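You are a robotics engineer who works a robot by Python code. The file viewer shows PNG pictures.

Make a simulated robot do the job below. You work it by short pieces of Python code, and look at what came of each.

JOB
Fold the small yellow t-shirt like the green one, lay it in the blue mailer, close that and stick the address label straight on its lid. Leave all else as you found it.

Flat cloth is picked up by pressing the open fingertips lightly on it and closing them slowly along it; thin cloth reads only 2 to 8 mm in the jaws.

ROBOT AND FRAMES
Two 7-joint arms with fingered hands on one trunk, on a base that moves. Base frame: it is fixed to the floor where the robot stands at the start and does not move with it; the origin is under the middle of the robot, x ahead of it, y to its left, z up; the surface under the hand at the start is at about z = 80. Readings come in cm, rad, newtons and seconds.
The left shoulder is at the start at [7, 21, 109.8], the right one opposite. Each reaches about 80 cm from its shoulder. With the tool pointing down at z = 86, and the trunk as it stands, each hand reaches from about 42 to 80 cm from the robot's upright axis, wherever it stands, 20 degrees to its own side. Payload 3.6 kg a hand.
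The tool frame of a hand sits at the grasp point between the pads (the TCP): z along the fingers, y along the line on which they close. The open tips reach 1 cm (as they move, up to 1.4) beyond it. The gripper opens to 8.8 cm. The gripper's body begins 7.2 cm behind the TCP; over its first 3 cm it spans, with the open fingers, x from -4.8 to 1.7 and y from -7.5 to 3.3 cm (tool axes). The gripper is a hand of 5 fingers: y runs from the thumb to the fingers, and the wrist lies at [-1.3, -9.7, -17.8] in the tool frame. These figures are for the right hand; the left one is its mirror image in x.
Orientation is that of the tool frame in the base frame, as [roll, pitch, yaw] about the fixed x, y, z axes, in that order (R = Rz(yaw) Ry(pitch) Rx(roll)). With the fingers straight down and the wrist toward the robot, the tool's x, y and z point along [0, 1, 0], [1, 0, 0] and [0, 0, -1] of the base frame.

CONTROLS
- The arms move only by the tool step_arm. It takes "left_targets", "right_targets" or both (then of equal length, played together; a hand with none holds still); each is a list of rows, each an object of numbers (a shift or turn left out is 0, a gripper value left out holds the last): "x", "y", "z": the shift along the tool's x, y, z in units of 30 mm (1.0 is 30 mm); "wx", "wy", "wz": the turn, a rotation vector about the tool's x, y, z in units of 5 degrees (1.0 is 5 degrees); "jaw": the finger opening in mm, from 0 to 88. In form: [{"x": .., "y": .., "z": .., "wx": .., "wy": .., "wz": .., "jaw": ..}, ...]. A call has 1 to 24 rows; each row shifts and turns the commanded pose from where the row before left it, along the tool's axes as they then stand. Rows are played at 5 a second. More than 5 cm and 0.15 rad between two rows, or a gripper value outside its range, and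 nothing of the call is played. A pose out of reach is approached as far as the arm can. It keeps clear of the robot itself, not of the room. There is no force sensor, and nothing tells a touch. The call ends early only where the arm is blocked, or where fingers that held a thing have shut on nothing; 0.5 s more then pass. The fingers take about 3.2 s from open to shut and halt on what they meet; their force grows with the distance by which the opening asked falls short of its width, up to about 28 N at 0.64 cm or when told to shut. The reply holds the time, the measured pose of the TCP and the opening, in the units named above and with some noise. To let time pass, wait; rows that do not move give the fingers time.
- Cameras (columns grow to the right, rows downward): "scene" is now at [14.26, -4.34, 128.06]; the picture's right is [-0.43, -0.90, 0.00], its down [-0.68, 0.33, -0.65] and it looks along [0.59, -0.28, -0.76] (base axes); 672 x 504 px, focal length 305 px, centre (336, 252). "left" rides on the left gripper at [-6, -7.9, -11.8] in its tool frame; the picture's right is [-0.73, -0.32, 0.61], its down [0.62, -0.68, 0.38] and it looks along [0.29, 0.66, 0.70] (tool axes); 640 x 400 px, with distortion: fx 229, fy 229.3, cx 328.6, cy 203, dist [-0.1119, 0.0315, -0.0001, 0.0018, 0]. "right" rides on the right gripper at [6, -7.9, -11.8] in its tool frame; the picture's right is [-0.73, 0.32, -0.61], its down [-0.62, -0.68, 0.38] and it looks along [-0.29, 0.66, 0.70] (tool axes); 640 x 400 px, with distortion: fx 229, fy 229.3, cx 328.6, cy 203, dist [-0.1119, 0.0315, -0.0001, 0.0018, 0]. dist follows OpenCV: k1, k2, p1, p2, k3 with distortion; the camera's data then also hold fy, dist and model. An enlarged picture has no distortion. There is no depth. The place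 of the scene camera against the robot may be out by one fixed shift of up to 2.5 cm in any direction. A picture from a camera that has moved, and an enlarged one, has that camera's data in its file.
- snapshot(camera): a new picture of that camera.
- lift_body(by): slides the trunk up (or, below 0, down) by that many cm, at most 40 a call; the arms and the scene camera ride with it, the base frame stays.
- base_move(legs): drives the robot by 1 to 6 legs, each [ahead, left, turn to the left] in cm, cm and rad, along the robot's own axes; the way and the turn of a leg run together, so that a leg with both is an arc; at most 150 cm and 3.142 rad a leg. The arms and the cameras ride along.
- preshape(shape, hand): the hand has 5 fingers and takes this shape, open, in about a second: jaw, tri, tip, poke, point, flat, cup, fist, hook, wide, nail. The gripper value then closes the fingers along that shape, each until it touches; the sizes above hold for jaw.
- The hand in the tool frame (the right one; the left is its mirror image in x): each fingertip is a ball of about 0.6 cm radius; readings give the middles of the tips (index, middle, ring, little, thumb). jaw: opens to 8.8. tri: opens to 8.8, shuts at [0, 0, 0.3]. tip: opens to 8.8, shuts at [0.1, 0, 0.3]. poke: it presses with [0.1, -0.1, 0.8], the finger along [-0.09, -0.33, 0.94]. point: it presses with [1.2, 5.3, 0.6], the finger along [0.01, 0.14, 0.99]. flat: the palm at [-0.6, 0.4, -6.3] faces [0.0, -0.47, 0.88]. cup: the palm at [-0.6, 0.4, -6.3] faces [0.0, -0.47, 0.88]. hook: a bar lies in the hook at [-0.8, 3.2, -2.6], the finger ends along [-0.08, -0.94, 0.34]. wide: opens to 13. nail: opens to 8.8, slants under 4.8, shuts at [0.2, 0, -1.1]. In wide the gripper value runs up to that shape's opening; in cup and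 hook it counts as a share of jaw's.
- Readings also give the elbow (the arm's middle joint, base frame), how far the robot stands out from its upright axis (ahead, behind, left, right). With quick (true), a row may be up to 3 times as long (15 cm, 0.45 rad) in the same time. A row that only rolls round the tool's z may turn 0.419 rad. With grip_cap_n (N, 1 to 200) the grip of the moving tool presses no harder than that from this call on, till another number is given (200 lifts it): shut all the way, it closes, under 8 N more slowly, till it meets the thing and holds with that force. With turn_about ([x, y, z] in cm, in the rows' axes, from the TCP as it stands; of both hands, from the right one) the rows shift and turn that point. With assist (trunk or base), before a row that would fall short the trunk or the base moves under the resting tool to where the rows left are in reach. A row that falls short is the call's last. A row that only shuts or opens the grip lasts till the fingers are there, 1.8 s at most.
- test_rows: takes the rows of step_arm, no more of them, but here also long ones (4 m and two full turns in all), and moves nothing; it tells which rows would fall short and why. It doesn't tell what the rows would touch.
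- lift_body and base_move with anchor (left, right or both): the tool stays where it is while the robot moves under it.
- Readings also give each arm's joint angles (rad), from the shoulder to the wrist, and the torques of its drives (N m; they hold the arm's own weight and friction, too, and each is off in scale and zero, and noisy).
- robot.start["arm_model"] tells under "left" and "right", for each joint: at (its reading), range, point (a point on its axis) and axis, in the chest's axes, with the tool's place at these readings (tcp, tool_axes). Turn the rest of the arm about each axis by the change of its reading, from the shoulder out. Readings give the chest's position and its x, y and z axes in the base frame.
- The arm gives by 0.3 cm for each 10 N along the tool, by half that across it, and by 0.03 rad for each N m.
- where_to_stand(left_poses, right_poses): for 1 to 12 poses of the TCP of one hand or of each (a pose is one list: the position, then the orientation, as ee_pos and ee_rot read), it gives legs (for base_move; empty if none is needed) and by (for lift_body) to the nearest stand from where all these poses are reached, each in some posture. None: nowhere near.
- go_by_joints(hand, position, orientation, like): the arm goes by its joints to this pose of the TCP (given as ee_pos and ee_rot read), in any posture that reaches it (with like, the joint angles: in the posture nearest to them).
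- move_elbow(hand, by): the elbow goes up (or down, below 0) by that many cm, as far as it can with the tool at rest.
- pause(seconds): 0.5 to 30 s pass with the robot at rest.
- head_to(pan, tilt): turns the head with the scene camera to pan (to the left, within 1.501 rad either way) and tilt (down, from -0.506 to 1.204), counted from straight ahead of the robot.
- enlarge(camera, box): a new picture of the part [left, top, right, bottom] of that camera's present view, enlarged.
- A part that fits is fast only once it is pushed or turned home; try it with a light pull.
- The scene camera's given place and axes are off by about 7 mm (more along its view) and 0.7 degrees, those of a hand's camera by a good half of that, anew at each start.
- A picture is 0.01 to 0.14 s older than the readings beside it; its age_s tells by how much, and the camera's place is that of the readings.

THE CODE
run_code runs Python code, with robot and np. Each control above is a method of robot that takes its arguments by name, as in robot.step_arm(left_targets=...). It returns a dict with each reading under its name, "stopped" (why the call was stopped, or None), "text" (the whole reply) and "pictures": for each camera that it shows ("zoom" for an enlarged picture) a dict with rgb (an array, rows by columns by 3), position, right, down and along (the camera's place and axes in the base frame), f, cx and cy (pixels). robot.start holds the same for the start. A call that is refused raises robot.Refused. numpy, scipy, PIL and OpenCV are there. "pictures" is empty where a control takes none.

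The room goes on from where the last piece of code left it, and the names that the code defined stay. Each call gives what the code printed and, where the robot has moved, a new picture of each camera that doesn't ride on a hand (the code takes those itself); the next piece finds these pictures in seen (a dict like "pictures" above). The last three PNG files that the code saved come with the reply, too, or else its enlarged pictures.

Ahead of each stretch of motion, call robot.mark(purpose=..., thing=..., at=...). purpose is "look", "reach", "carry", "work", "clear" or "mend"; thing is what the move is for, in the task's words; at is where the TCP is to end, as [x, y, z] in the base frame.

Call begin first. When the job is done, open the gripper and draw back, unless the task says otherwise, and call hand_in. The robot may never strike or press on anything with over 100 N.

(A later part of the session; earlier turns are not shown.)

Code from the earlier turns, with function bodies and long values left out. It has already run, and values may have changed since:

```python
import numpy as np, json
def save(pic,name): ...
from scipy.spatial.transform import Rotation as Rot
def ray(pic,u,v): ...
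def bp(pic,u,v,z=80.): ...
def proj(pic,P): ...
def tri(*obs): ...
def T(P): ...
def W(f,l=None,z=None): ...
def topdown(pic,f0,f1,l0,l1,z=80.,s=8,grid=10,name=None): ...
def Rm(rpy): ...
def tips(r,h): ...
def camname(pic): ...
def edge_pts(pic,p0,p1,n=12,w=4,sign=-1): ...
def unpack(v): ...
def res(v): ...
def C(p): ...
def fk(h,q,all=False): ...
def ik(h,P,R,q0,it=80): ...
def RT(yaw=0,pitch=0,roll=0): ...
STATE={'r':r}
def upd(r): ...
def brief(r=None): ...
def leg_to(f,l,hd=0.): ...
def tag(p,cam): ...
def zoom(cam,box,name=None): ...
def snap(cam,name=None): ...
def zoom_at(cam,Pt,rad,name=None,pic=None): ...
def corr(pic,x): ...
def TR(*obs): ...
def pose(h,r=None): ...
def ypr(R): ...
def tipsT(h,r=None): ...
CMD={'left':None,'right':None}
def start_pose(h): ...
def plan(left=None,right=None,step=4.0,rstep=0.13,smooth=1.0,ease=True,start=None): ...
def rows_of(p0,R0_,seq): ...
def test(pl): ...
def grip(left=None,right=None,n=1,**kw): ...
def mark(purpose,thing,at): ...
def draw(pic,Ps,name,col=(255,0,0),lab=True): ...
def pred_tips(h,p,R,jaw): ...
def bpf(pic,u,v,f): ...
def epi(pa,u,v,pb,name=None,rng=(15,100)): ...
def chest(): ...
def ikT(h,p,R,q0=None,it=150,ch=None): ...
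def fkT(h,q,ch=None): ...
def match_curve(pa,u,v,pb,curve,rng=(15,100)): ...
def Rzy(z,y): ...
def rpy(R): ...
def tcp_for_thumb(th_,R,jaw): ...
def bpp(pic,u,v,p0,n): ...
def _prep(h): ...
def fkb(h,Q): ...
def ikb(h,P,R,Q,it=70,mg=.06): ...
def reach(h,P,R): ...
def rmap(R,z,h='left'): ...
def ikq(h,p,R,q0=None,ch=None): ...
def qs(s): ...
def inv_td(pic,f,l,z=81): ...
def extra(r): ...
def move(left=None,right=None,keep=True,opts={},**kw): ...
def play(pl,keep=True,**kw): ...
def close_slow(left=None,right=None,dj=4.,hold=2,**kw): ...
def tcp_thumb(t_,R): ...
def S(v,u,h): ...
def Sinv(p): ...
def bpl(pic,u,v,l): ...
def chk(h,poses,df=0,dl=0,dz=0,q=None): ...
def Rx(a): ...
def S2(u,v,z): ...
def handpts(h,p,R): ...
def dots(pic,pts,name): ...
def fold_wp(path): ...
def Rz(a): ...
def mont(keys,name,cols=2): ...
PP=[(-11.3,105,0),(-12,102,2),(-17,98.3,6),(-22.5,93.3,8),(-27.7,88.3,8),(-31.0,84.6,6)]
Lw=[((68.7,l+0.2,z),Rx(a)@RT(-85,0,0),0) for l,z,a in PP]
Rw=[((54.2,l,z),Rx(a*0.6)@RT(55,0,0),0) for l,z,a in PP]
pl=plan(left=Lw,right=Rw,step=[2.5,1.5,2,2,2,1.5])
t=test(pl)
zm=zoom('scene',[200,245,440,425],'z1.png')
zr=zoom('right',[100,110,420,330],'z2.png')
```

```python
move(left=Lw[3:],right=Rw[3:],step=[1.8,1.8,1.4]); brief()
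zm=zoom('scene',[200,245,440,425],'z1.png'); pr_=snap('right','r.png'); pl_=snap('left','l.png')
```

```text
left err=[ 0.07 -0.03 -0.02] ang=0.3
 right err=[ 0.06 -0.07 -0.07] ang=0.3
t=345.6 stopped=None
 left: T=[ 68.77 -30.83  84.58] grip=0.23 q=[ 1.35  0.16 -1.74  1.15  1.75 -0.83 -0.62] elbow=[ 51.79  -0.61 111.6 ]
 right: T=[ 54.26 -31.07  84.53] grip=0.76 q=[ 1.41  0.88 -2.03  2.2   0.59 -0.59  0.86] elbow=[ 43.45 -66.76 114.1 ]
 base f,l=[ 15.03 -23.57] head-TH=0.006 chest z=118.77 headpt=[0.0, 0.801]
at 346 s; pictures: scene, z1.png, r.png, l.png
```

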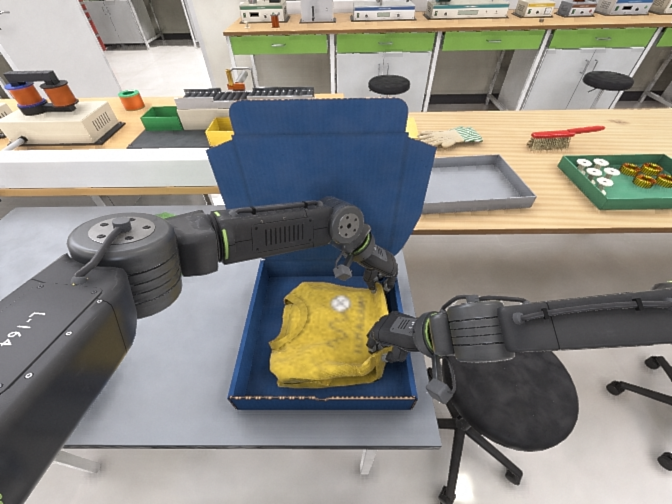

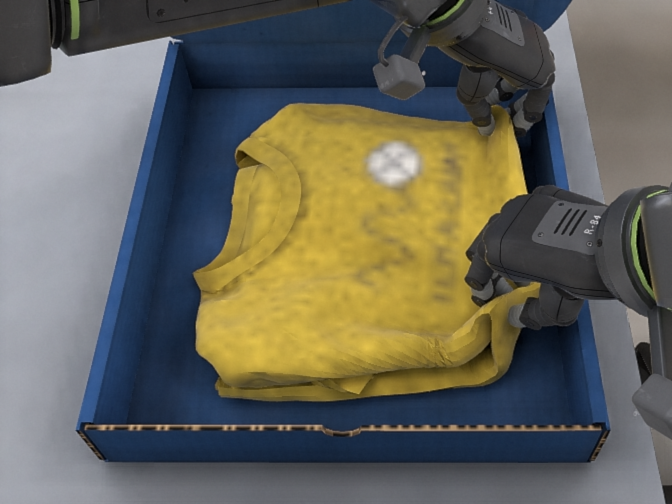

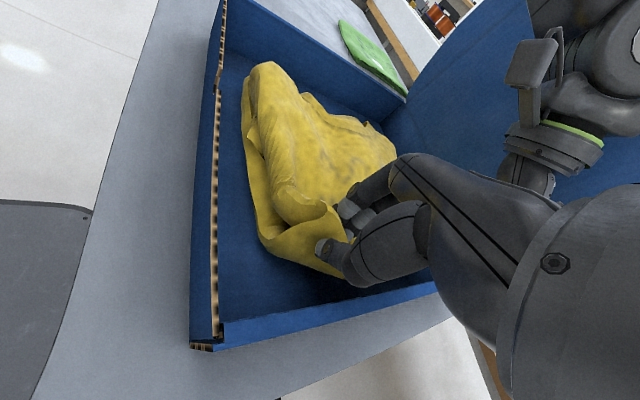

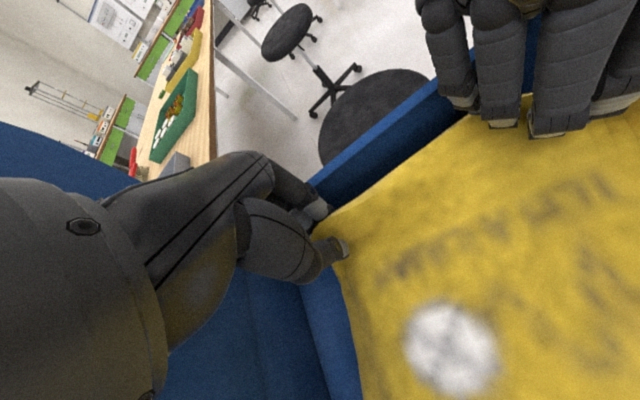

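```python
RL=CMD['left'][1]; RR=CMD['right'][1]
move(left=[((68.8,-30.3,83.6),RL,0)],right=[((54.1,-30.5,83.8),RR,0)],step=1.0)
mark('clear','yellow t-shirt',(60,-39,104))
pl=plan(left=[((68.8,-30.2,84.4),RL,22),((68.5,-29.5,89),RL,28),((64,-18,99),RT(-65,10,0),28),((60,0,104),RT(-45,25,0),28)],
        right=[((54.1,-30.2,84.6),RR,22),((54,-30.2,89.5),RR,28),((55,-34,98),RT(45,10,0),28),((60,-41,104),RT(40,25,0),28)],step=[0.2,2,4,4])
t=test(pl); print(t['text'][:100])
if 'every row is in reach' in t['text']:
    play(pl); brief()
    zm=zoom('scene',[200,245,440,425],'z1.png'); pr_=snap('right','r.png'); pl_=snap('left','l.png')
```

```text
left err=[ 0.07 -0.05 -0.03] ang=0.3
 right err=[ 0.02 -0.05 -0.06] ang=0.4
every row is in reach
left fingertips at the last pose, as now bent (base frame): [[54.0, -26.8, 104.0], [55.2, -26.0, 104.0], [56.4, -24.9, 103.9], [57.5, -24.2, 105.0], [54.0, -25.4, 103.7]]
right fingertips at the last pose, as now bent (base frame): [[38.1, -61.8, 104.2], [38.2, -63.2, 104.2], [38.1, -64.6, 104.2], [37.9, -66.0, 105.2], [36.6, -62.6, 103.9]]
every row is in reach
left fingertips at the last pose, as now bent (base frame): [[54.0, -26.8, 104
 left err=[ 0.03 -0.1   0.  ] ang=0.1
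 right err=[-0.06 -0.05 -0.03] ang=0.3
t=351.6 stopped=None
 left: T=[ 60.03  -0.1  104.  ] grip=2.81 q=[ 1.52  1.57 -1.62  2.24  1.77 -0.42 -0.3 ] elbow=[ 24.56  27.91 118.5 ]
 right: T=[ 59.94 -41.05 103.97] grip=2.65 q=[ 1.79  1.43 -1.92  2.4   0.92 -0.46  0.65] elbow=[ 29.34 -74.83 119.4 ]
 base f,l=[ 15.03 -23.57] head-TH=0.006 chest z=118.82 headpt=[0.0, 0.801]
at 352 s; pictures: scene, z1.png, r.png, l.png
```

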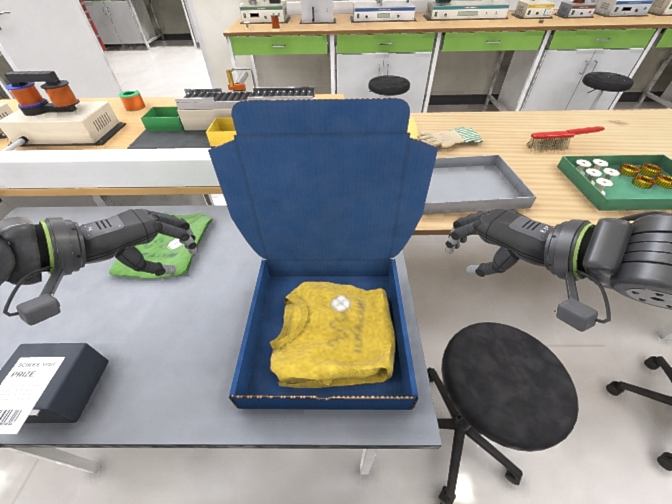

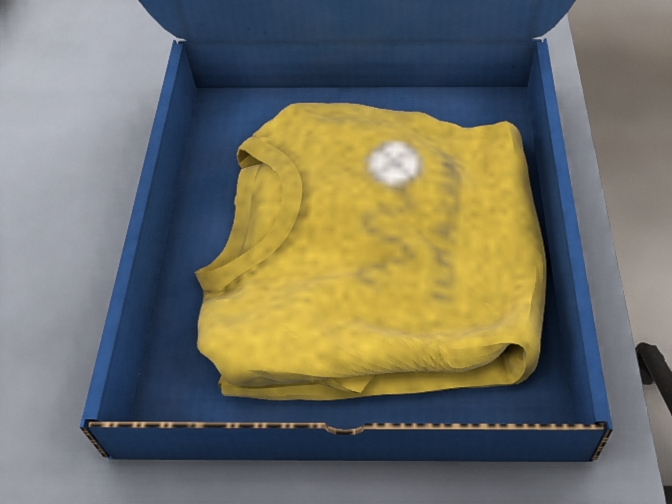

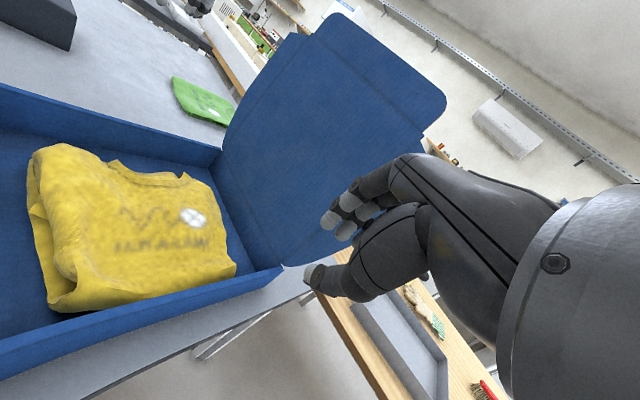

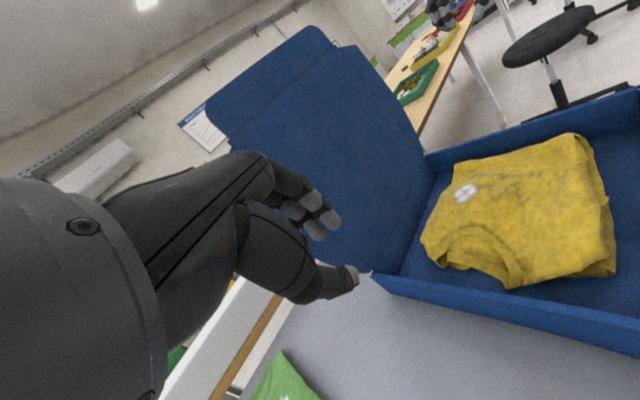

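```python
zr=zoom('right',[10,130,250,330],'z2.png'); zl=zoom('left',[405,120,635,300],'z3.png')
im=topdown(C(zm),44,79,-38,-3,z=82.3,s=22,grid=5,name='td.png')
```

```text
at 352 s; pictures: z2.png, z3.png, td.png
```

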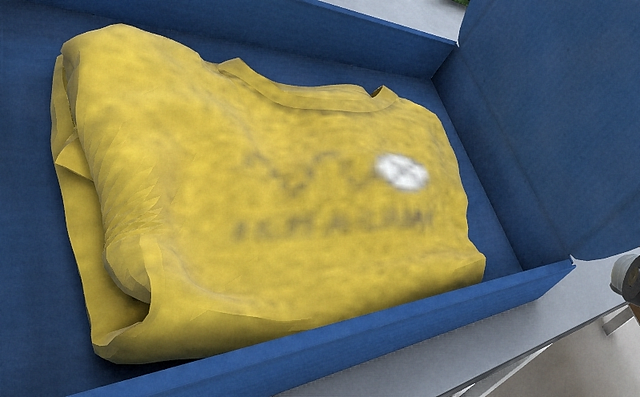

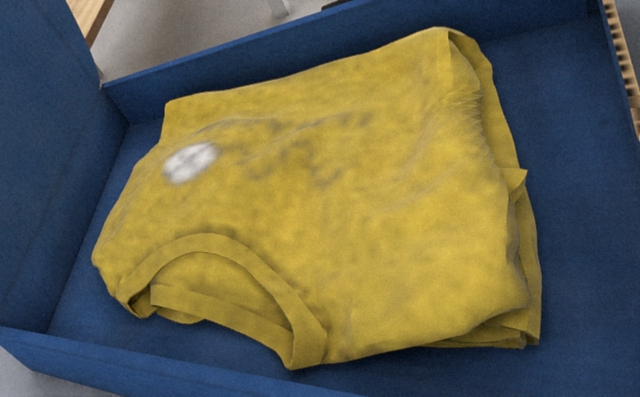

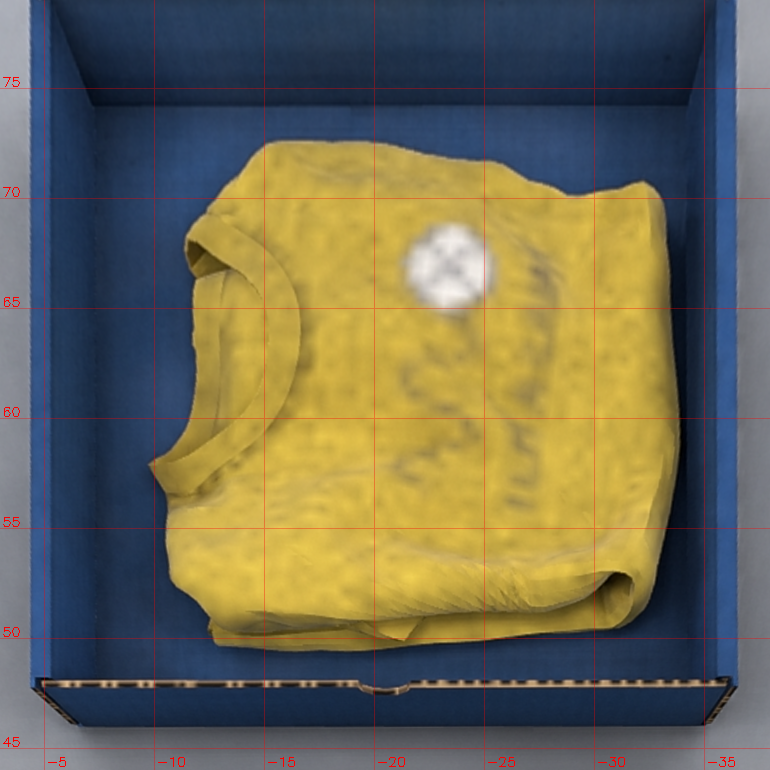

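```python
for k,v in {'logo':((zm,394,163),(zr,402,172),(zl,191,162)),
'near collar':((zm,195,272),(zr,239,58),(zl,290,369)),
'far collar':((zm,236,153),(zr,383,86),(zl,130,305)),
'hem near':((zm,222,394),(zl,540,342)),
'tab':((zm,362,392),(zr,55,162),(zl,527,171)),
'far fold corner':((zm,513,122),(zr,485,257),(zl,166,101)),
'near fold top':((zm,522,347),(zr,148,313)),
'near fold loop':((zm,517,383),(zr,97,350)),
'far shoulder':((zm,292,104),(zl,92,258)),
'near loop top':((zm,495,340),(zr,143,236),(zl,440,92)),
}.items(): print(k,TR(*v))
for (u,v) in [(340,60),(250,85),(400,40)]: print('fold sil',[T(bp(C(zl),u,v,z)) for z in (83,84,85)])
print('scene fold sil',[T(bp(C(zm),546,270,z)) for z in (81.5,83,84)])
print('right sil near shoulder',[T(bp(C(zr),120,24,z)) for z in (84,85,86)])
```

```text
logo (array([ 65.5 , -23.46,  84.19]), [0.04, 0.14, 0.1])
near collar (array([58.64, -9.42, 80.87]), [0.04, 0.19, 0.18])
far collar (array([ 67.97, -11.45,  82.28]), [0.23, 0.11, 0.15])
hem near (array([ 50.29, -12.55,  81.09]), [0.1, 0.1])
tab (array([ 49.99, -21.42,  82.21]), [0.05, 0.13, 0.16])
far fold corner (array([ 69.47, -32.22,  84.09]), [0.28, 0.21, 0.28])
near fold top (array([ 52.01, -31.39,  84.08]), [0.03, 0.03])
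near fold loop (array([ 51.01, -31.27,  80.99]), [0.01, 0.01])
far shoulder (array([ 72.22, -15.28,  82.77]), [0.09, 0.09])
near loop top (array([ 52.51, -28.25,  83.64]), [1.54, 1.09, 1.0])
fold sil [array([ 57.81, -33.12,  83.  ]), array([ 57.45, -31.8 ,  84.  ]), array([ 57.09, -30.48,  85.  ])]
fold sil [array([ 63.49, -32.86,  83.  ]), array([ 62.93, -31.55,  84.  ]), array([ 62.37, -30.24,  85.  ])]
fold sil [array([ 54.73, -33.63,  83.  ]), array([ 54.48, -32.29,  84.  ]), array([ 54.23, -30.95,  85.  ])]
scene fold sil [array([ 58.53, -33.96,  81.5 ]), array([ 57.75, -33.69,  83.  ]), array([ 57.23, -33.5 ,  84.  ])]
right sil near shoulder [array([ 52.03, -11.9 ,  84.  ]), array([ 51.84, -13.1 ,  85.  ]), array([ 51.64, -14.29,  86.  ])]
at 352 s; pictures: none, as the robot has not moved
```

```python
ks=zoom('scene',[195,85,445,272],'z1.png'); kr=zoom('right',[205,0,465,290],'z2.png'); kl=zoom('left',[190,10,450,290],'z3.png')
```

```text
at 352 s; pictures: z1.png, z2.png, z3.png
```

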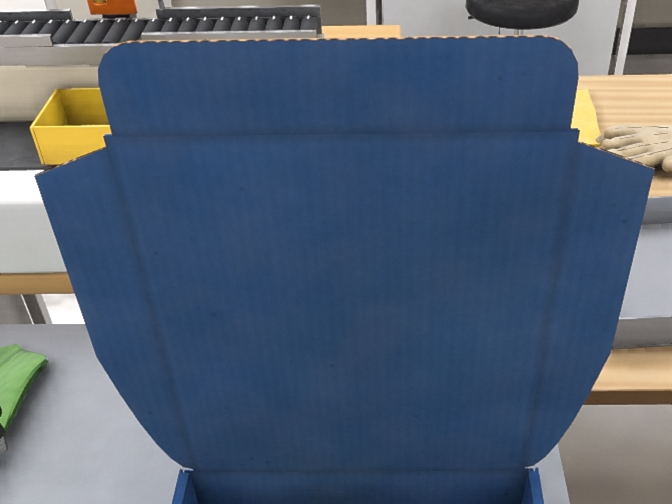

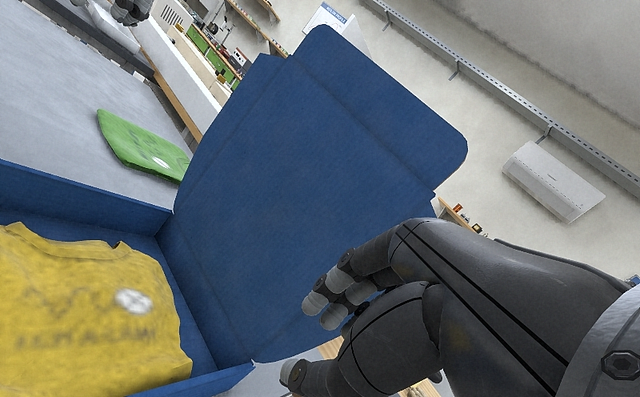

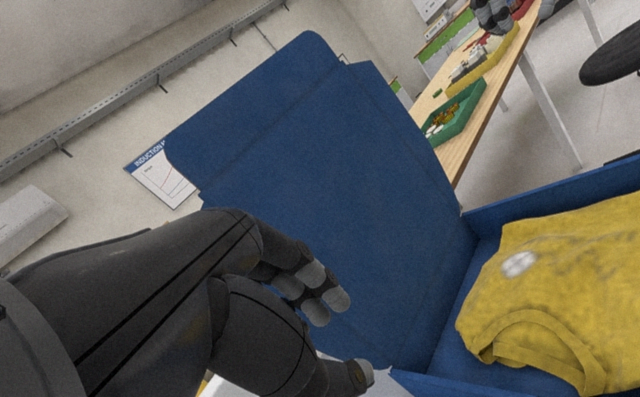

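```python
for k,v in {'L wing corner':((ks,35,176),(kr,258.5,54)),
'R wing corner':((ks,654,169),(kl,372,60)),
'lid TL':((ks,104,135),(kl,197.5,195)),
'lid TR':((ks,578.5,128.5),(kr,436.5,192)),
'L hinge':((ks,185,469),(kr,172,212),(kl,389,372)),
'R hinge':((ks,531,467),(kr,252,361),(kl,462,213)),
}.items(): print(k,TR(*v))
def bpF(pic,u,v,f):
    o,d=ray(C(pic),u,v); o=T(o); d=T(d); return o+d*(f-o[0])/d[0]
for k,(u,v) in dict(flapTL=(125,42),flapTR=(550,38),flapL=(98,75),flapR=(578,70),flapbaseL=(111,135),flapbaseR=(571,129),creaseL1=(118,165),creaseL2=(188,440),creaseR1=(570,160),creaseR2=(530,440),Lk=(96,355),Lk2=(140,425),Lk3=(165,457),Rk=(612,352),hL=(195,469),hR=(525,467),cT=(340,132)).items():
    print(k,bpF(ks,u,v,76.0))
print('front L',T(bp(C(zm),84,423,85.85)),'front R',T(bp(C(zm),608,426,85.85)),'botL',T(bp(C(zm),108,459,80)),'botR',T(bp(C(zm),595,461,80)))
```

```text
L wing corner (array([ 76.02,  -1.88, 112.17]), [0.28, 0.28])
R wing corner (array([ 76.06, -39.25, 112.42]), [0.0, 0.0])
lid TL (array([ 76.06,  -6.89, 114.98]), [0.05, 0.05])
lid TR (array([ 75.74, -34.26, 115.06]), [0.08, 0.08])
L hinge (array([76.28, -5.99, 85.77]), [0.08, 0.25, 0.2])
R hinge (array([ 75.82, -34.86,  86.4 ]), [0.08, 0.16, 0.13])
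flapTL [ 76.    -9.41 120.07]
flapTR [ 76.   -32.08 119.95]
flapL [ 76.    -7.5  118.37]
flapR [ 76.   -33.82 118.27]
flapbaseL [ 76.    -7.35 114.96]
flapbaseR [ 76.   -33.94 114.97]
creaseL1 [ 76.    -7.29 113.11]
creaseL2 [76.   -7.08 89.62]
creaseR1 [ 76.   -34.17 113.09]
creaseR2 [ 76.   -34.52  89.44]
Lk [76.   -2.02 98.49]
Lk2 [76.   -3.59 91.33]
Lk3 [76.   -4.8  87.63]
Rk [ 76.   -39.35  98.45]
hL [76.   -7.02 86.15]
hR [ 76.   -34.47  86.25]
cT [ 76.   -20.67 114.96]
front L [46.82 -5.85 85.85] front R [ 46.83 -35.48  85.85] botL [46.65 -5.79 80.  ] botR [ 46.72 -35.69  80.  ]
at 352 s; pictures: none, as the robot has not moved
```

```python
FC=np.array([76.12,-22.0,115.0])
def flap_pose(phi,r=3.0,p0=20,k=85/130,l=-22.0):
    a=np.radians(90+phi); R=RT(0,p0+k*phi,0)
    p=FC+r*np.array([np.cos(a),0,np.sin(a)]); p[1]=l
    return p-R@np.array([0,0.3,0.15]),R
FP=[flap_pose(ph) for ph in (0,20,40,60,80,100,115,130)]
c0,Rc0=chest()
pre=[((67,-30,118),RT(20,25,0),36),((72.5,-23,124),RT(3,22,0),36),((75.6,-22,123),RT(0,20,0),36)]
chk('right',[(np.array(p),R) for p,R,j in pre]+FP)
pl=plan(right=pre+[(p,R,36) for p,R in FP],step=4); t=test(pl); print(t['text'][:700])
```

```text
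right [ 67 -30 118] e 0.0 q [ 2.    0.8  -1.65  2.17  0.94 -1.1   1.27] el [ 43.66 -64.72 128.36]
right [ 72.5 -23.  124. ] e 0.0 q [ 2.11  0.36 -1.65  1.7   1.09 -1.35  1.38] el [ 47.78 -52.71 133.98]
right [ 75.6 -22.  123. ] e 0.0 q [ 2.07  0.27 -1.67  1.52  1.1  -1.34  1.34] el [ 48.87 -49.96 133.27]
right [ 75.8 -22.  118. ] e 0.0 q [ 2.01  0.28 -1.73  1.6   1.01 -1.31  1.44] el [ 49.75 -50.43 131.29]
right [ 74.8 -22.  117.8] e 0.0 q [ 2.03  0.31 -1.81  1.8   0.73 -1.35  1.69] el [ 49.49 -51.26 131.46]
right [ 73.9 -22.  117.2] e 0.0 q [ 2.23  0.19 -2.14  1.93  0.56 -1.35  2.11] el [ 47.27 -48.05 136.35]
right [ 73.2 -22.  116.3] e 0.0 q [ 0.47 -0.34 -0.51  1.98 -0.75 -0.97  0.36] el [ 37.11 -33.14  94.6 ]
right [ 72.9 -22.  115.3] e 0.0 q [ 0.34 -0.29 -0.53  1.95 -1.01 -0.64  0.62] el [ 34.06 -34.66  92.33]
right [ 73.  -22.  114.2] e 0.0 q [ 0.24 -0.31 -0.46  1.84 -1.74 -0.36  1.31] el [ 31.59 -34.31  91.48]
right [ 73.3 -22.  113.4] e 0.0 q [ 0.37 -0.09 -0.62  1.7  -2.02 -0.62  1.77] el [ 35.29 -40.34  91.35]
right [ 73.8 -22.  112.7] e 0.0 q [ 0.48  0.   -0.74  1.53 -2.19 -0.86  2.04] el [ 38.24 -42.87  92.66]
right hand would fall short: row 16, 17, 18, 19, 20, 21, 22 (row 16: joint 3, 6 at its end (1 is at the shoulder); short by 0.3 cm and 0.052 rad; another posture of the arm reaches the last pose; with assist the robot looks for a place from which the rows are in reach)
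right fingertips at the last pose, as now bent (base frame): [[57.5, -50.9, 114.6], [56.8, -52.1, 114.7], [56.0, -53.2, 114.6], [54.5, -54.0, 114.5], [58.2, -51.8, 110.7]]
right hand would fall short: row 16, 17, 18, 19, 20, 21, 22 (row 16: joint 3, 6 at its end (1 is at the shoulder); short by 0.3 cm and 0.052 rad; another posture of the arm reaches the last pose; with assist the robot looks for a place from which the rows are in reach)
right fingertips at the last pose, as now bent (base frame): [[57.5, -50.9, 114.6], [56.8, -52.1, 114.7], [56.0, -53.2, 114.6], [54.5, -54.0, 114.5], [58.2, -51.8, 110.7]]
at 352 s; pictures: scene
```

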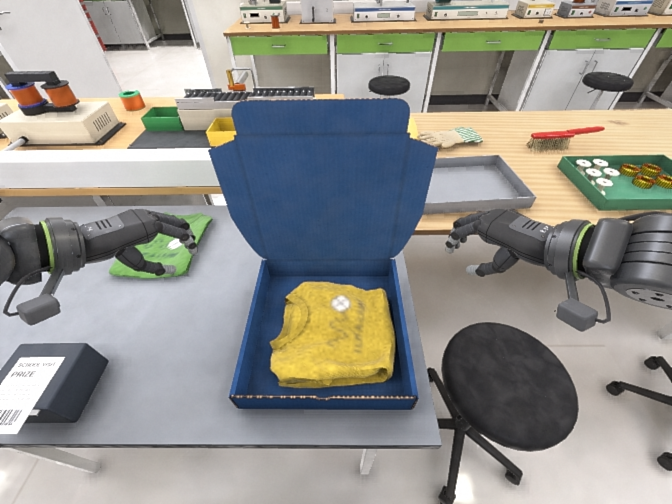

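```python
def wing_pose(h,phi,rot,z=107.0,r=3.2,lead=0):
    s=1 if h=='left' else -1
    c=np.array([76.12,-20.68+s*13.6,z]); a=np.radians(phi)
    d=np.array([-np.sin(a),s*np.cos(a),0])
    R=Rz(s*rot)@RT(0,0,-s*90)
    return c+r*d-R@np.array([0,0.3,0.15]),R
for df,dl,dz in [(-8,2.8,0),(-9,2.8,-6),(-7,2.8,4)]:
    print('---',df,dl,dz)
    FP=[flap_pose(ph,l=-27,p0=25,k=80/130) for ph in (0,30,60,90,130)]
    chk('right',[(np.array((75.6,-27,123.)),RT(0,25,0))]+FP,df,dl,dz)
    for h in('left','right'): chk(h,[wing_pose(h,ph,ro) for ph,ro in [(0,15),(60,55),(120,65)]],df,dl,dz)
```

```text
--- -8 2.8 0
right [ 75.6 -27.  123. ] e 0.0 q [ 1.98  0.39 -1.68  1.37  0.98 -1.14  1.16] el [ 41.3  -50.85 130.39]
right [ 75.8 -27.  118. ] e 0.0 q [ 1.91  0.41 -1.72  1.45  0.88 -1.1   1.26] el [ 41.86 -51.55 128.3 ]
right [ 74.3 -27.  117.5] e 0.0 q [ 1.87  0.5  -1.81  1.72  0.38 -1.17  1.64] el [ 41.43 -54.   126.66]
right [ 73.2 -27.  116.3] e 0.0 q [ 1.76  0.51 -1.89  1.82 -0.12 -1.33  1.88] el [ 41.99 -54.41 123.29]
right [ 72.9 -27.  114.7] e 0.0 q [ 1.37  0.52 -1.65  1.73 -0.74 -1.35  1.86] el [ 41.73 -54.46 113.09]
right [ 73.8 -27.  112.7] e 0.0 q [ 1.07  0.36 -1.44  1.3  -1.47 -1.35  2.17] el [ 40.48 -49.98 104.99]
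left [ 75.8  -3.8 107. ] e 0.0 q [ 0.99  0.79 -1.05  1.32  2.79 -0.25 -0.06] el [ 34.12  20.15 107.3 ]
left [ 73.1  -5.6 107. ] e 0.0 q [ 0.86  0.72 -1.06  1.82  2.72  0.97 -0.14] el [ 33.47  18.39 103.78]
left [ 73.1  -8.9 107. ] e 0.0 q [ 0.87  0.53 -1.09  1.77  2.64  1.25 -0.19] el [ 35.95  13.44 102.07]
right [ 75.8 -37.5 107. ] e 0.0 q [ 1.61  0.81 -2.08  1.34  1.36  0.49  1.89] el [ 37.39 -62.24 118.33]
right [ 73.1 -35.7 107. ] e 0.0 q [ 1.37  0.78 -1.73  1.83  2.8   1.14  0.28] el [ 37.44 -61.51 113.68]
right [ 73.1 -32.5 107. ] e 0.0 q [ 1.08  0.59 -1.36  1.77  2.74  1.35 -0.01] el [ 38.39 -56.62 106.68]
--- -9 2.8 -6
right [ 75.6 -27.  123. ] e 0.0 q [ 2.07  0.31 -1.66  1.17  1.12 -1.13  0.99] el [ 39.73 -48.47 126.99]
right [ 75.8 -27.  118. ] e 0.0 q [ 2.01  0.35 -1.71  1.29  1.03 -1.1   1.11] el [ 40.3  -49.8  125.11]
right [ 74.3 -27.  117.5] e 0.0 q [ 2.    0.47 -1.81  1.62  0.54 -1.1   1.54] el [ 39.56 -53.09 124.17]
right [ 73.2 -27.  116.3] e 0.0 q [ 1.9   0.5  -1.88  1.77  0.02 -1.25  1.84] el [ 40.23 -54.11 121.14]
right [ 72.9 -27.  114.7] e 0.0 q [ 1.6   0.51 -1.76  1.73 -0.54 -1.35  1.89] el [ 41.39 -54.3  113.15]
right [ 73.8 -27.  112.7] e 0.0 q [ 1.25  0.39 -1.54  1.37 -1.28 -1.35  2.12] el [ 41.21 -50.89 103.77]
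left [ 75.8  -3.8 107. ] e 0.0 q [ 1.21  0.83 -1.22  1.33  2.8  -0.22  0.1 ] el [ 34.36  20.95 105.86]
left [ 73.1  -5.6 107. ] e 0.0 q [ 1.04  0.74 -1.12  1.84 -0.24 -1.02  2.94] el [ 34.46  18.96 101.71]
left [ 73.1  -8.9 107. ] e 0.0 q [ 1.06  0.55 -1.14  1.79 -0.34 -1.31  2.91] el [ 37.33  14.07 100.47]
right [ 75.8 -37.5 107. ] e 0.0 q [ 1.66  0.84 -1.96  1.35  1.17  0.34  2.08] el [ 35.81 -62.87 113.85]
right [ 73.1 -35.7 107. ] e 0.0 q [ 1.04  0.74 -1.11  1.85 -0.25 -1.04  2.94] el [ 34.93 -60.69 101.62]
right [ 73.1 -32.5 107. ] e 0.0 q [ 1.06  0.55 -1.14  1.8  -0.34 -1.33  2.91] el [ 37.78 -55.7  100.39]
--- -7 2.8 4
right [ 75.6 -27.  123. ] e 0.0 q [ 1.92  0.43 -1.69  1.49  0.88 -1.15  1.26] el [ 42.6  -52.14 132.46]
right [ 75.8 -27.  118. ] e 0.0 q [ 1.84  0.45 -1.73  1.54  0.78 -1.12  1.35] el [ 43.14 -52.53 130.23]
right [ 74.3 -27.  117.5] e 0.0 q [ 1.79  0.51 -1.81  1.78  0.27 -1.21  1.69] el [ 42.81 -54.47 128.17]
right [ 73.2 -27.  116.3] e 0.0 q [ 1.55  0.54 -1.76  1.84 -0.27 -1.35  1.8 ] el [ 42.99 -55.15 121.86]
right [ 72.9 -27.  114.7] e 0.0 q [ 1.24  0.51 -1.61  1.71 -0.85 -1.35  1.87] el [ 41.8 -54.4 113.6]
right [ 73.8 -27.  112.7] e 0.0 q [ 0.95  0.33 -1.37  1.25 -1.6  -1.35  2.22] el [ 39.88 -49.15 105.94]
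left [ 75.8  -3.8 107. ] e 0.0 q [ 0.86  0.76 -0.94  1.3   2.8  -0.28 -0.17] el [ 33.99  19.44 108.49]
left [ 73.1  -5.6 107. ] e 0.0 q [ 0.58  0.6  -0.79  1.79  2.58  0.84 -0.28] el [ 31.03  15.62 101.75]
left [ 73.1  -8.9 107. ] e 0.0 q [ 0.6   0.41 -0.82  1.75  2.44  1.09 -0.31] el [32.73 10.26 99.92]
right [ 75.8 -37.5 107. ] e 0.0 q [ 1.52  0.8  -2.08  1.32  1.39  0.55  1.82] el [ 38.42 -62.05 120.29]
right [ 73.1 -35.7 107. ] e 0.0 q [ 1.44  0.74 -1.95  1.8   2.75  1.21  0.46] el [ 39.37 -60.56 118.51]
right [ 73.1 -32.5 107. ] e 0.0 q [ 1.01  0.59 -1.4   1.75  2.65  1.35  0.07] el [ 38.52 -56.51 108.96]
at 352 s; pictures: none, as the robot has not moved
```

```python
def wing_pose(h,phi,rot,tau=45,z=105.0,r=2.9):
    s=1 if h=='left' else -1
    c=np.array([76.12,-20.68+s*13.6,z]); a=np.radians(phi)
    d=np.array([-np.sin(a),s*np.cos(a),0])
    R=Rz(s*rot)@RT(0,0,-s*(90-tau))
    return c+r*d-R@np.array([0,0.3,0.15]),R
for tau in (25,40,55):
    print('tau',tau)
    chk('left',[wing_pose('left',ph,ro,tau) for ph,ro in [(0,10),(30,35),(60,55),(120,65)]],-8,2.8,0,q=np.array([1.6,.8,-1.6,1.5,1.9,-.4,.5]))
    for ph,ro in [(60,55),(120,65)]:
        A=handpts('left',*wing_pose('left',ph,ro,tau)); B=handpts('right',*wing_pose('right',ph,ro,tau)); p,R=wing_pose('left',ph,ro,tau)
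        print(' gap',np.linalg.norm(A[:,None]-B[None],axis=2).min().round(1),'wrist',p+R@np.array([1.3,-9.7,-17.8]),'cam',p+R@np.array([-6,-7.9,-11.8]))
```

```text
tau 25
left [ 75.8  -4.1 105.1] e 0.0 q [ 1.36  0.83 -1.47  1.3   2.17 -0.35  0.52] el [ 36.1   20.85 114.33]
left [ 74.3  -4.6 105.1] e 0.0 q [ 1.36  0.9  -1.52  1.7   0.35 -0.58  2.49] el [ 34.7   22.3  114.56]
left [ 73.3  -5.8 105.1] e 0.0 q [ 1.28  0.77 -1.43  1.83  0.16 -1.14  2.71] el [ 36.87  19.43 112.33]
left [ 73.4  -8.7 105.1] e 0.0 q [ 0.49 -0.34 -0.05  1.77 -0.6  -1.07  1.5 ] el [ 30.15 -10.17  94.74]
 gap 22.9 wrist [ 54.1   -4.18 111.41] cam [ 62.11  -7.59 115.49]
 gap 12.8 wrist [ 54.14 -10.49 111.41] cam [ 62.63 -12.46 115.49]
tau 40
left [ 75.8  -4.1 105.1] e 0.0 q [ 1.62  0.8  -1.76  1.33  1.87 -0.41  0.84] el [ 37.21  20.1  119.42]
left [ 74.4  -4.6 105.1] e 0.0 q [ 1.72  0.82 -1.88  1.67  0.69 -0.68  2.31] el [ 36.64  20.6  121.35]
left [ 73.3  -5.8 105.1] e 0.0 q [ 1.67  0.7  -1.81  1.76  0.56 -1.17  2.65] el [ 38.96  17.77 120.76]
left [ 73.4  -8.8 105.1] e 0.0 q [ 1.75  0.51 -1.91  1.69  0.63 -1.35  2.85] el [ 41.58  12.86 122.78]
 gap 19.5 wrist [ 55.92  -5.46 115.54] cam [ 64.57  -9.31 117.28]
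 gap 10.3 wrist [ 56.16 -11.43 115.54] cam [ 65.34 -13.72 117.28]
tau 55
left [ 75.8  -4.1 105.1] e 0.0 q [ 1.78  0.71 -1.92  1.33  1.66 -0.56  1.02] el [ 38.39  18.16 123.07]
left [ 74.4  -4.7 105.1] e 0.0 q [ 1.93  0.67 -2.09  1.58  1.02 -0.78  2.08] el [ 38.31  17.14 126.45]
left [ 73.4  -5.8 105.1] e 0.0 q [ 1.93  0.54 -2.07  1.63  0.95 -1.14  2.48] el [ 40.11  13.83 127.14]
left [ 73.4  -8.8 105.1] e 0.0 q [ 1.9   0.39 -2.05  1.54  1.01 -1.31  2.63] el [ 41.98   9.46 127.13]
 gap 15.6 wrist [ 58.57  -7.31 118.96] cam [ 67.32 -11.23 118.23]
 gap 7.5 wrist [ 59.09 -12.79 118.96] cam [ 68.39 -15.14 118.23]
at 352 s; pictures: none, as the robot has not moved
```

```python
mark('reach','blue mailer',(75.8,-27,118))
r=upd(robot.base_move(legs=[leg_to(7.0,-20.7)])); CMD.update(left=None,right=None); brief()
FP=[flap_pose(ph,l=-27,p0=22,k=83/130) for ph in (0,20,40,60,80,100,115,130)]
pre=[((64,-33,118),RT(20,25,0),36),((72,-27.5,124),RT(3,23,0),36),((75.7,-27,123),RT(0,22,0),36)]
pw,Rw_=wing_pose('left',0,10,35,104,9.5)
Lpre=[((60,5,105),Rot.from_matrix(np.array([pose('left')[1],Rw_])).mean(weights=[2,1]).as_matrix(),34),((68,5,105),Rot.from_matrix(np.array([pose('left')[1],Rw_])).mean(weights=[1,2]).as_matrix(),34),(pw+[-1,0,1],Rw_,34)]
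pl=plan(right=pre+[(p,R,36) for p,R in FP],step=5); t=test(pl); print(t['text'][:300])
pl=plan(right=pre,left=Lpre,step=[4.5,4,2.5]); t2=test(pl); print(t2['text'][:100])
if 'every row is in reach' in t['text'] and 'every row is in reach' in t2['text']:
    play(pl); brief(); pr_=snap('right','r.png'); pl_=snap('left','l.png')
```

```text
t=353.5 stopped=None
 left: T=[ 52.15   2.54 104.02] grip=2.81 q=[ 1.52  1.58 -1.62  2.24  1.78 -0.42 -0.3 ] elbow=[ 16.75  30.64 118.6 ]
 right: T=[ 51.96 -38.42 103.97] grip=2.65 q=[ 1.79  1.43 -1.92  2.4   0.92 -0.46  0.65] elbow=[ 21.22 -72.13 119.4 ]
 base f,l=[  7.19 -20.86] head-TH=0.004 chest z=118.82 headpt=[0.0, 0.801]
every row is in reach
right fingertips at the last pose, as now bent (base frame): [[55.2, -55.4, 114.7], [54.6, -56.6, 114.8], [53.7, -57.8, 114.7], [52.3, -58.5, 114.6], [56.0, -56.3, 110.8]]
every row is in reach
right fingertips at the last pose, as now bent (base frame): [[55.2, -55.4, 114.7], [54.6, -56.6, 114.8], [53.7, -57.8, 114.7], [52.3, -58.5, 114.6], [56.0, -56.3, 110.8]]
every row is in reach
left fingertips at the last pose, as now bent (base frame): [[70.6, -30.6, 105.4], [70.8, -29.8, 104.2], [71.0, -28.9, 103.2], [71.6, -27.4, 102.8], [66.7, -29.3, 105.0]]
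right fingertips at the last pose, as now bent (base frame): [[58.9, -57.1, 123.5], [58.3, -58.4, 123.5], [57.6, -59.6, 123.8], [56.9, -60.7, 124.8], [55.3, -55.9, 122.0]]
every row is in reach
left fingertips at the last pose, as now bent (base frame): [[70.6, -30.6, 105
 left err=[ 0.07  0.03 -0.01] ang=0.3
 right err=[-0.02 -0.08  0.06] ang=0.1
t=357.3 stopped=None
 left: T=[ 74.87   2.52 105.08] grip=3.31 q=[ 1.54  0.95 -1.67  1.31  2.23 -0.45  0.44] elbow=[ 34.24  23.29 117.9 ]
 right: T=[ 75.68 -27.08 123.06] grip=3.46 q=[ 2.01  0.38 -1.7   1.35  1.07 -1.14  1.12] elbow=[ 41.07 -50.65 131.2 ]
 base f,l=[  7.19 -20.87] head-TH=0.004 chest z=118.83 headpt=[0.0, 0.801]
at 357 s; pictures: scene, r.png, l.png
```

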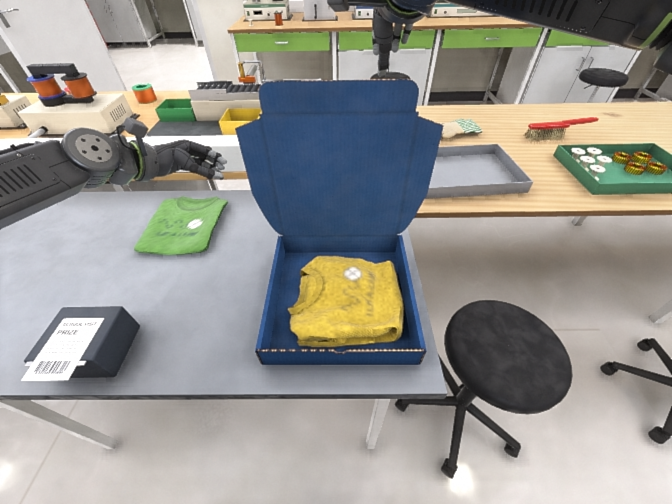

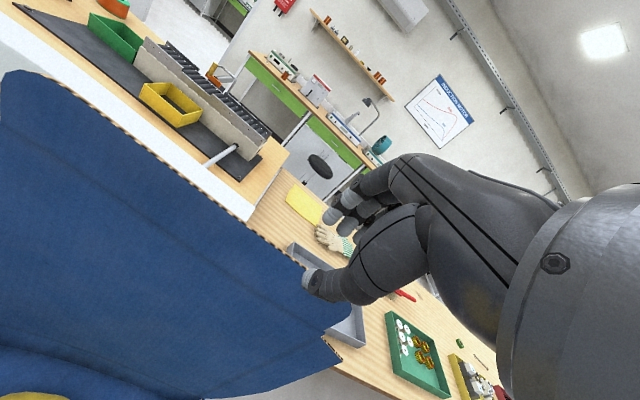

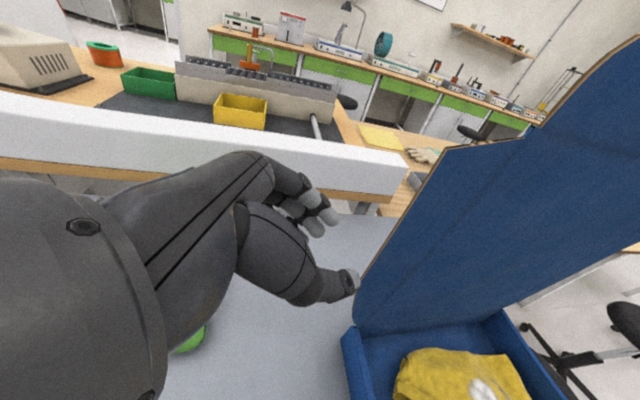

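```python
for (u,v) in [(100,113),(200,185),(280,248)]: print(bpF(pr_,u,v,76.0))
print('L wing corner',bpF(pl_,445,148,76.0))
move(right=[(FP[0][0],FP[0][1],30)],step=2.0)
close_slow(right=0,dj=5,grip_cap_n=16); brief(); print(STATE['r']['right_joint torques'])
zr=zoom('right',[200,120,440,360],'z1.png'); pl_=snap('left','l.png')
```

```text
[ 76.   -11.53 120.05]
[ 76.   -18.43 120.44]
[ 76.   -25.05 120.29]
L wing corner [ 76.    -1.95 112.51]
 right err=[-0.04 -0.08  0.04] ang=0.2
closed None [('right', 0.65, [[0.45, 0.54, 0.23], [-0.89, 0.68, 0.18], [-2.31, 0.66, -0.03], [-3.66, 1.08, -1.0], [0.02, -0.44, 0.1]])]
t=361.7 stopped=None
 left: T=[ 74.83   2.52 105.15] grip=3.31 q=[ 1.54  0.95 -1.67  1.32  2.23 -0.45  0.44] elbow=[ 34.11  23.34 118.  ]
 right: T=[ 75.77 -27.09 118.05] grip=0.65 q=[ 1.96  0.4  -1.75  1.43  0.98 -1.1   1.23] elbow=[ 41.58 -51.5  129.4 ]
 base f,l=[  7.19 -20.87] head-TH=0.004 chest z=118.79 headpt=[0.0, 0.801]
[15.79, -0.3, 5.14, -2.21, -0.61, 0.17, 0.03]
at 362 s; pictures: scene, z1.png, l.png
```

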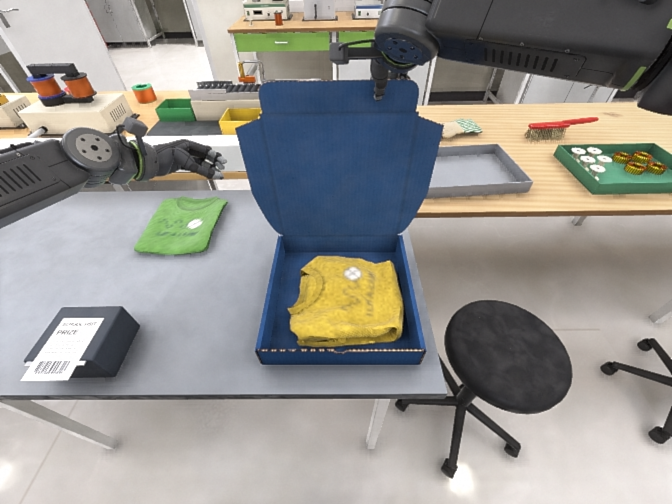

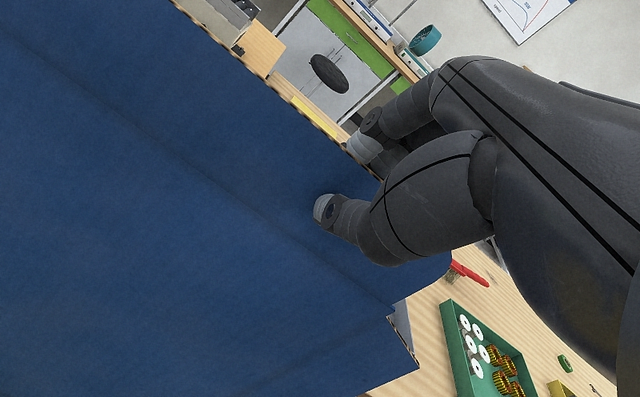

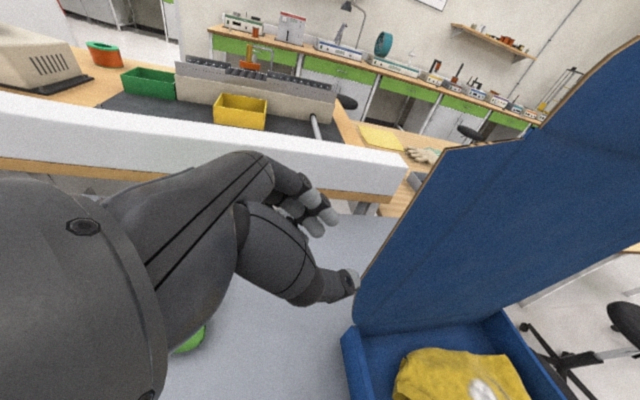

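```python
mark('work','blue mailer',tuple(FP[-1][0]))
move(right=[(p,R,0) for p,R in FP[1:4]],step=0.8,rstep=0.09); brief(); print(STATE['r']['right_joint torques'],STATE['r']['right_fingertips'])
zr=snap('right','r.png'); pl_=snap('left','l.png'); zs=zoom('scene',[220,50,460,230],'z1.png')
```

```text
right err=[-0.31 -0.05  0.75] ang=0.7
t=364.0 stopped=None
 left: T=[ 74.69   2.47 105.21] grip=3.31 q=[ 1.54  0.95 -1.67  1.31  2.23 -0.45  0.44] elbow=[ 34.29  23.2  117.9 ]
 right: T=[ 72.93 -27.05 117.06] grip=0.79 q=[ 1.79  0.52 -1.89  1.85 -0.07 -1.32  1.86] elbow=[ 41.72 -54.86 124.1 ]
 base f,l=[  7.19 -20.87] head-TH=0.004 chest z=118.81 headpt=[0.0, 0.801]
[4.64, -1.46, 0.25, -0.01, 1.74, 0.77, 0.18] [[0.4, 0.86, 0.34], [-0.99, 0.81, 0.39], [-2.38, 0.97, 0.12], [-3.52, 1.53, -1.07], [-0.01, -0.12, -0.15]]
at 364 s; pictures: scene, r.png, l.png, z1.png
```

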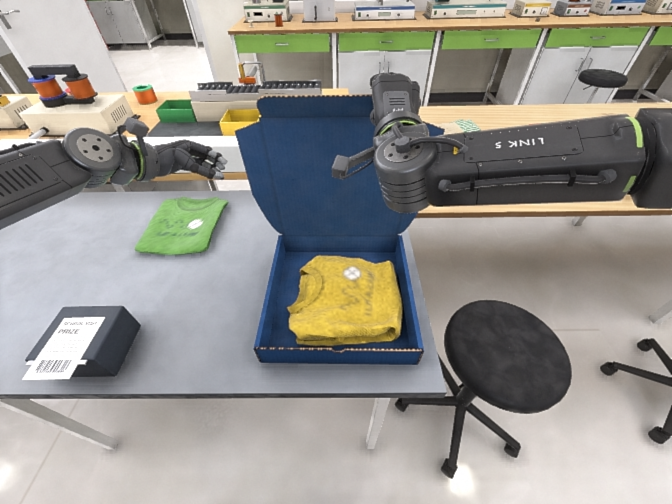

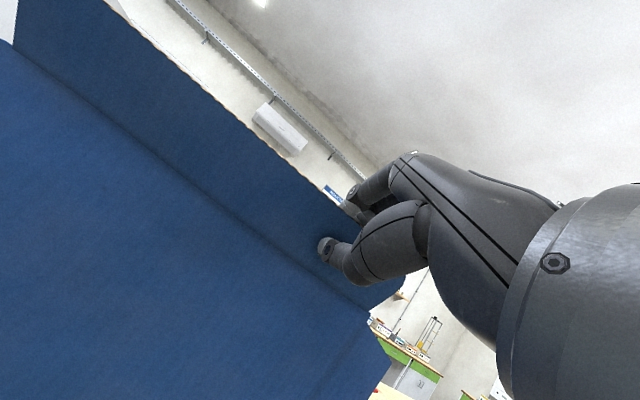

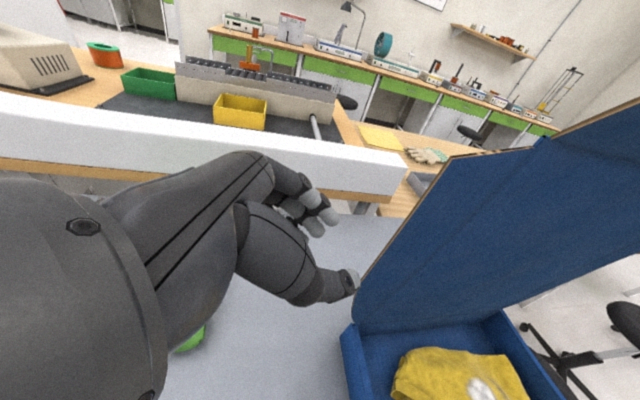

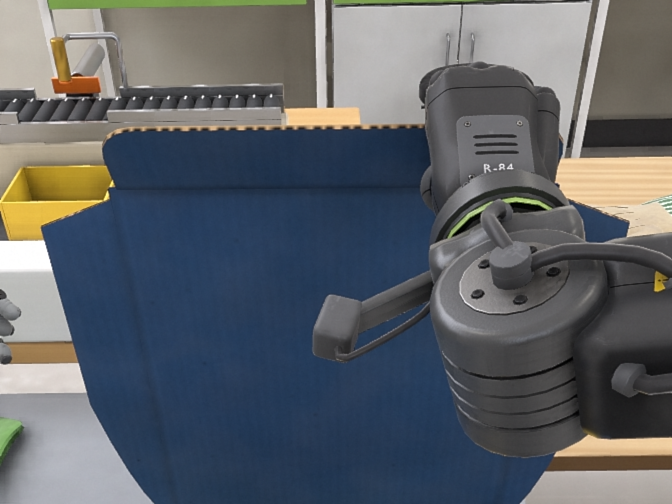

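```python
print('L wing corner',TR((zs,41,227),(pl_,451,157)))
print('lid TL',TR((zs,109,188),(pl_,543,136)))
def on_circle(pic,u,v,c,rad):
    o,d=ray(C(pic),u,v); o=T(o); d=T(d); o2=o[[0,2]]-np.array(c); d2=d[[0,2]]
    ts=np.roots([d2@d2,2*o2@d2,o2@o2-rad**2]); return [(o+t.real*d,np.degrees(np.arctan2(*(o2+t.real*d2)[::-1])).round(1)) for t in ts]
print('crease',on_circle(zs,270,187,(76.1,85.9),29.1))
print('edge via right cam',[match_curve(zs,u,v,zr,[(110,0),(200,85),(290,165),(355,220)],rng=(30,90)) for u,v in [(250,128),(350,126)]])
print(tipsT('right')); print(CMD['right'][0])
print(STATE['r']['right_joint angles'])
```

```text
L wing corner (array([ 75.16,  -2.09, 112.45]), [0.04, 0.04])
lid TL (array([ 75.04,  -6.95, 114.85]), [0.0, 0.0])
crease [(array([ 97.58, -15.1 , 105.53]), np.float64(42.4)), (array([ 74.56, -16.91, 114.96]), np.float64(93.0))]
edge via right cam [(array([ 71.89, -16.22, 119.27]), array([211.54,  95.26]), np.float64(1.4)), (array([ 72.  , -21.72, 119.25]), array([290., 165.]), np.float64(0.3))]
[[ 73.65 -26.64 117.64]
 [ 73.68 -28.03 117.58]
 [ 73.54 -29.42 117.85]
 [ 72.78 -30.56 118.93]
 [ 72.74 -27.06 117.03]]
[ 73.24 -27.   116.31]
[1.794, 0.52, -1.888, 1.847, -0.073, -1.316, 1.862]
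at 364 s; pictures: none, as the robot has not moved
```

```python
zb=zoom('scene',[235,220,445,378],'z1.png'); zl=zoom('left',[320,280,560,400],'z2.png')
print(STATE['r']['right_joint torques'],STATE['r']['chest axes'])
```

```text
[4.64, -1.46, 0.25, -0.01, 1.74, 0.77, 0.18] [[0.9058, -0.4237, -0.0006], [0.4237, 0.9058, -0.0007], [0.0009, 0.0003, 1.0]]
at 364 s; pictures: z1.png, z2.png
```

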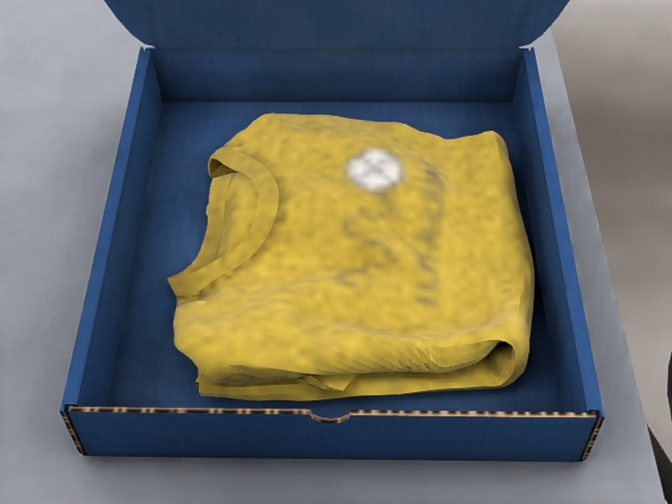

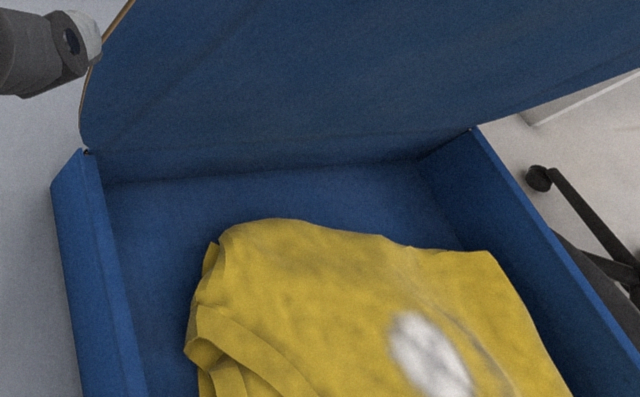

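```python
print(T(bp(C(zb),83,455,80)),T(bp(C(zb),585,460,80)),T(bp(C(zb),63,408,85.85)),T(bp(C(zb),603,414,85.85)),T(bp(C(zb),146,48,85.85)),T(bp(C(zb),530,48,85.85)))
print(TR((zb,146,48),(zl,82,150)),TR((zb,530,48),(zl,474,126)))
# force estimate from joint torques
def jac(h,q):
    J=[];p0,R0_=fkT(h,q)[:2]
    for i in range(7):
        dq=np.array(q,float); dq[i]+=1e-4; p1,R1=fkT(h,dq)[:2]
        J.append(np.r_[(p1-p0)/1e-4/100,Rot.from_matrix(R1@R0_.T).as_rotvec()/1e-4])
    return np.array(J).T
```

```text
[46.96 -5.42 80.  ] [ 46.64 -35.32  80.  ] [47.06 -5.44 85.85] [ 46.68 -35.28  85.85] [76.37 -6.15 85.85] [ 76.03 -35.38  85.85]
(array([76.44, -6.06, 85.7 ]), [0.09, 0.09]) (array([ 75.88, -35.32,  85.95]), [0.04, 0.04])
at 364 s; pictures: none, as the robot has not moved
```

```python
move(right=[(p,R,0) for p,R in FP[4:6]],step=0.7,rstep=0.08); brief(); print(STATE['r']['right_joint torques'],STATE['r']['right_fingertips'])
zr=snap('right','r.png'); pl_=snap('left','l.png'); zs=zoom('scene',[220,50,460,230],'z1.png')
```

```text
right err=[-0.29 -0.07  0.56] ang=0.6
t=366.0 stopped=None
 left: T=[ 74.72   2.49 105.23] grip=3.31 q=[ 1.54  0.95 -1.67  1.31  2.23 -0.45  0.44] elbow=[ 34.24  23.29 118.  ]
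 right: T=[ 72.71 -27.07 114.75] grip=0.7 q=[ 1.38  0.5  -1.72  1.69 -0.85 -1.41  1.95] elbow=[ 41.92 -54.1  113.1 ]
 base f,l=[  7.19 -20.86] head-TH=0.004 chest z=118.92 headpt=[0.0, 0.801]
[6.46, -0.35, 1.51, -0.14, 1.34, 0.77, 0.0] [[0.4, 1.06, 0.41], [-0.9, 1.15, 0.36], [-2.27, 1.18, 0.1], [-3.46, 1.29, -1.02], [-0.02, 0.16, -0.09]]
at 366 s; pictures: scene, r.png, l.png, z1.png
```

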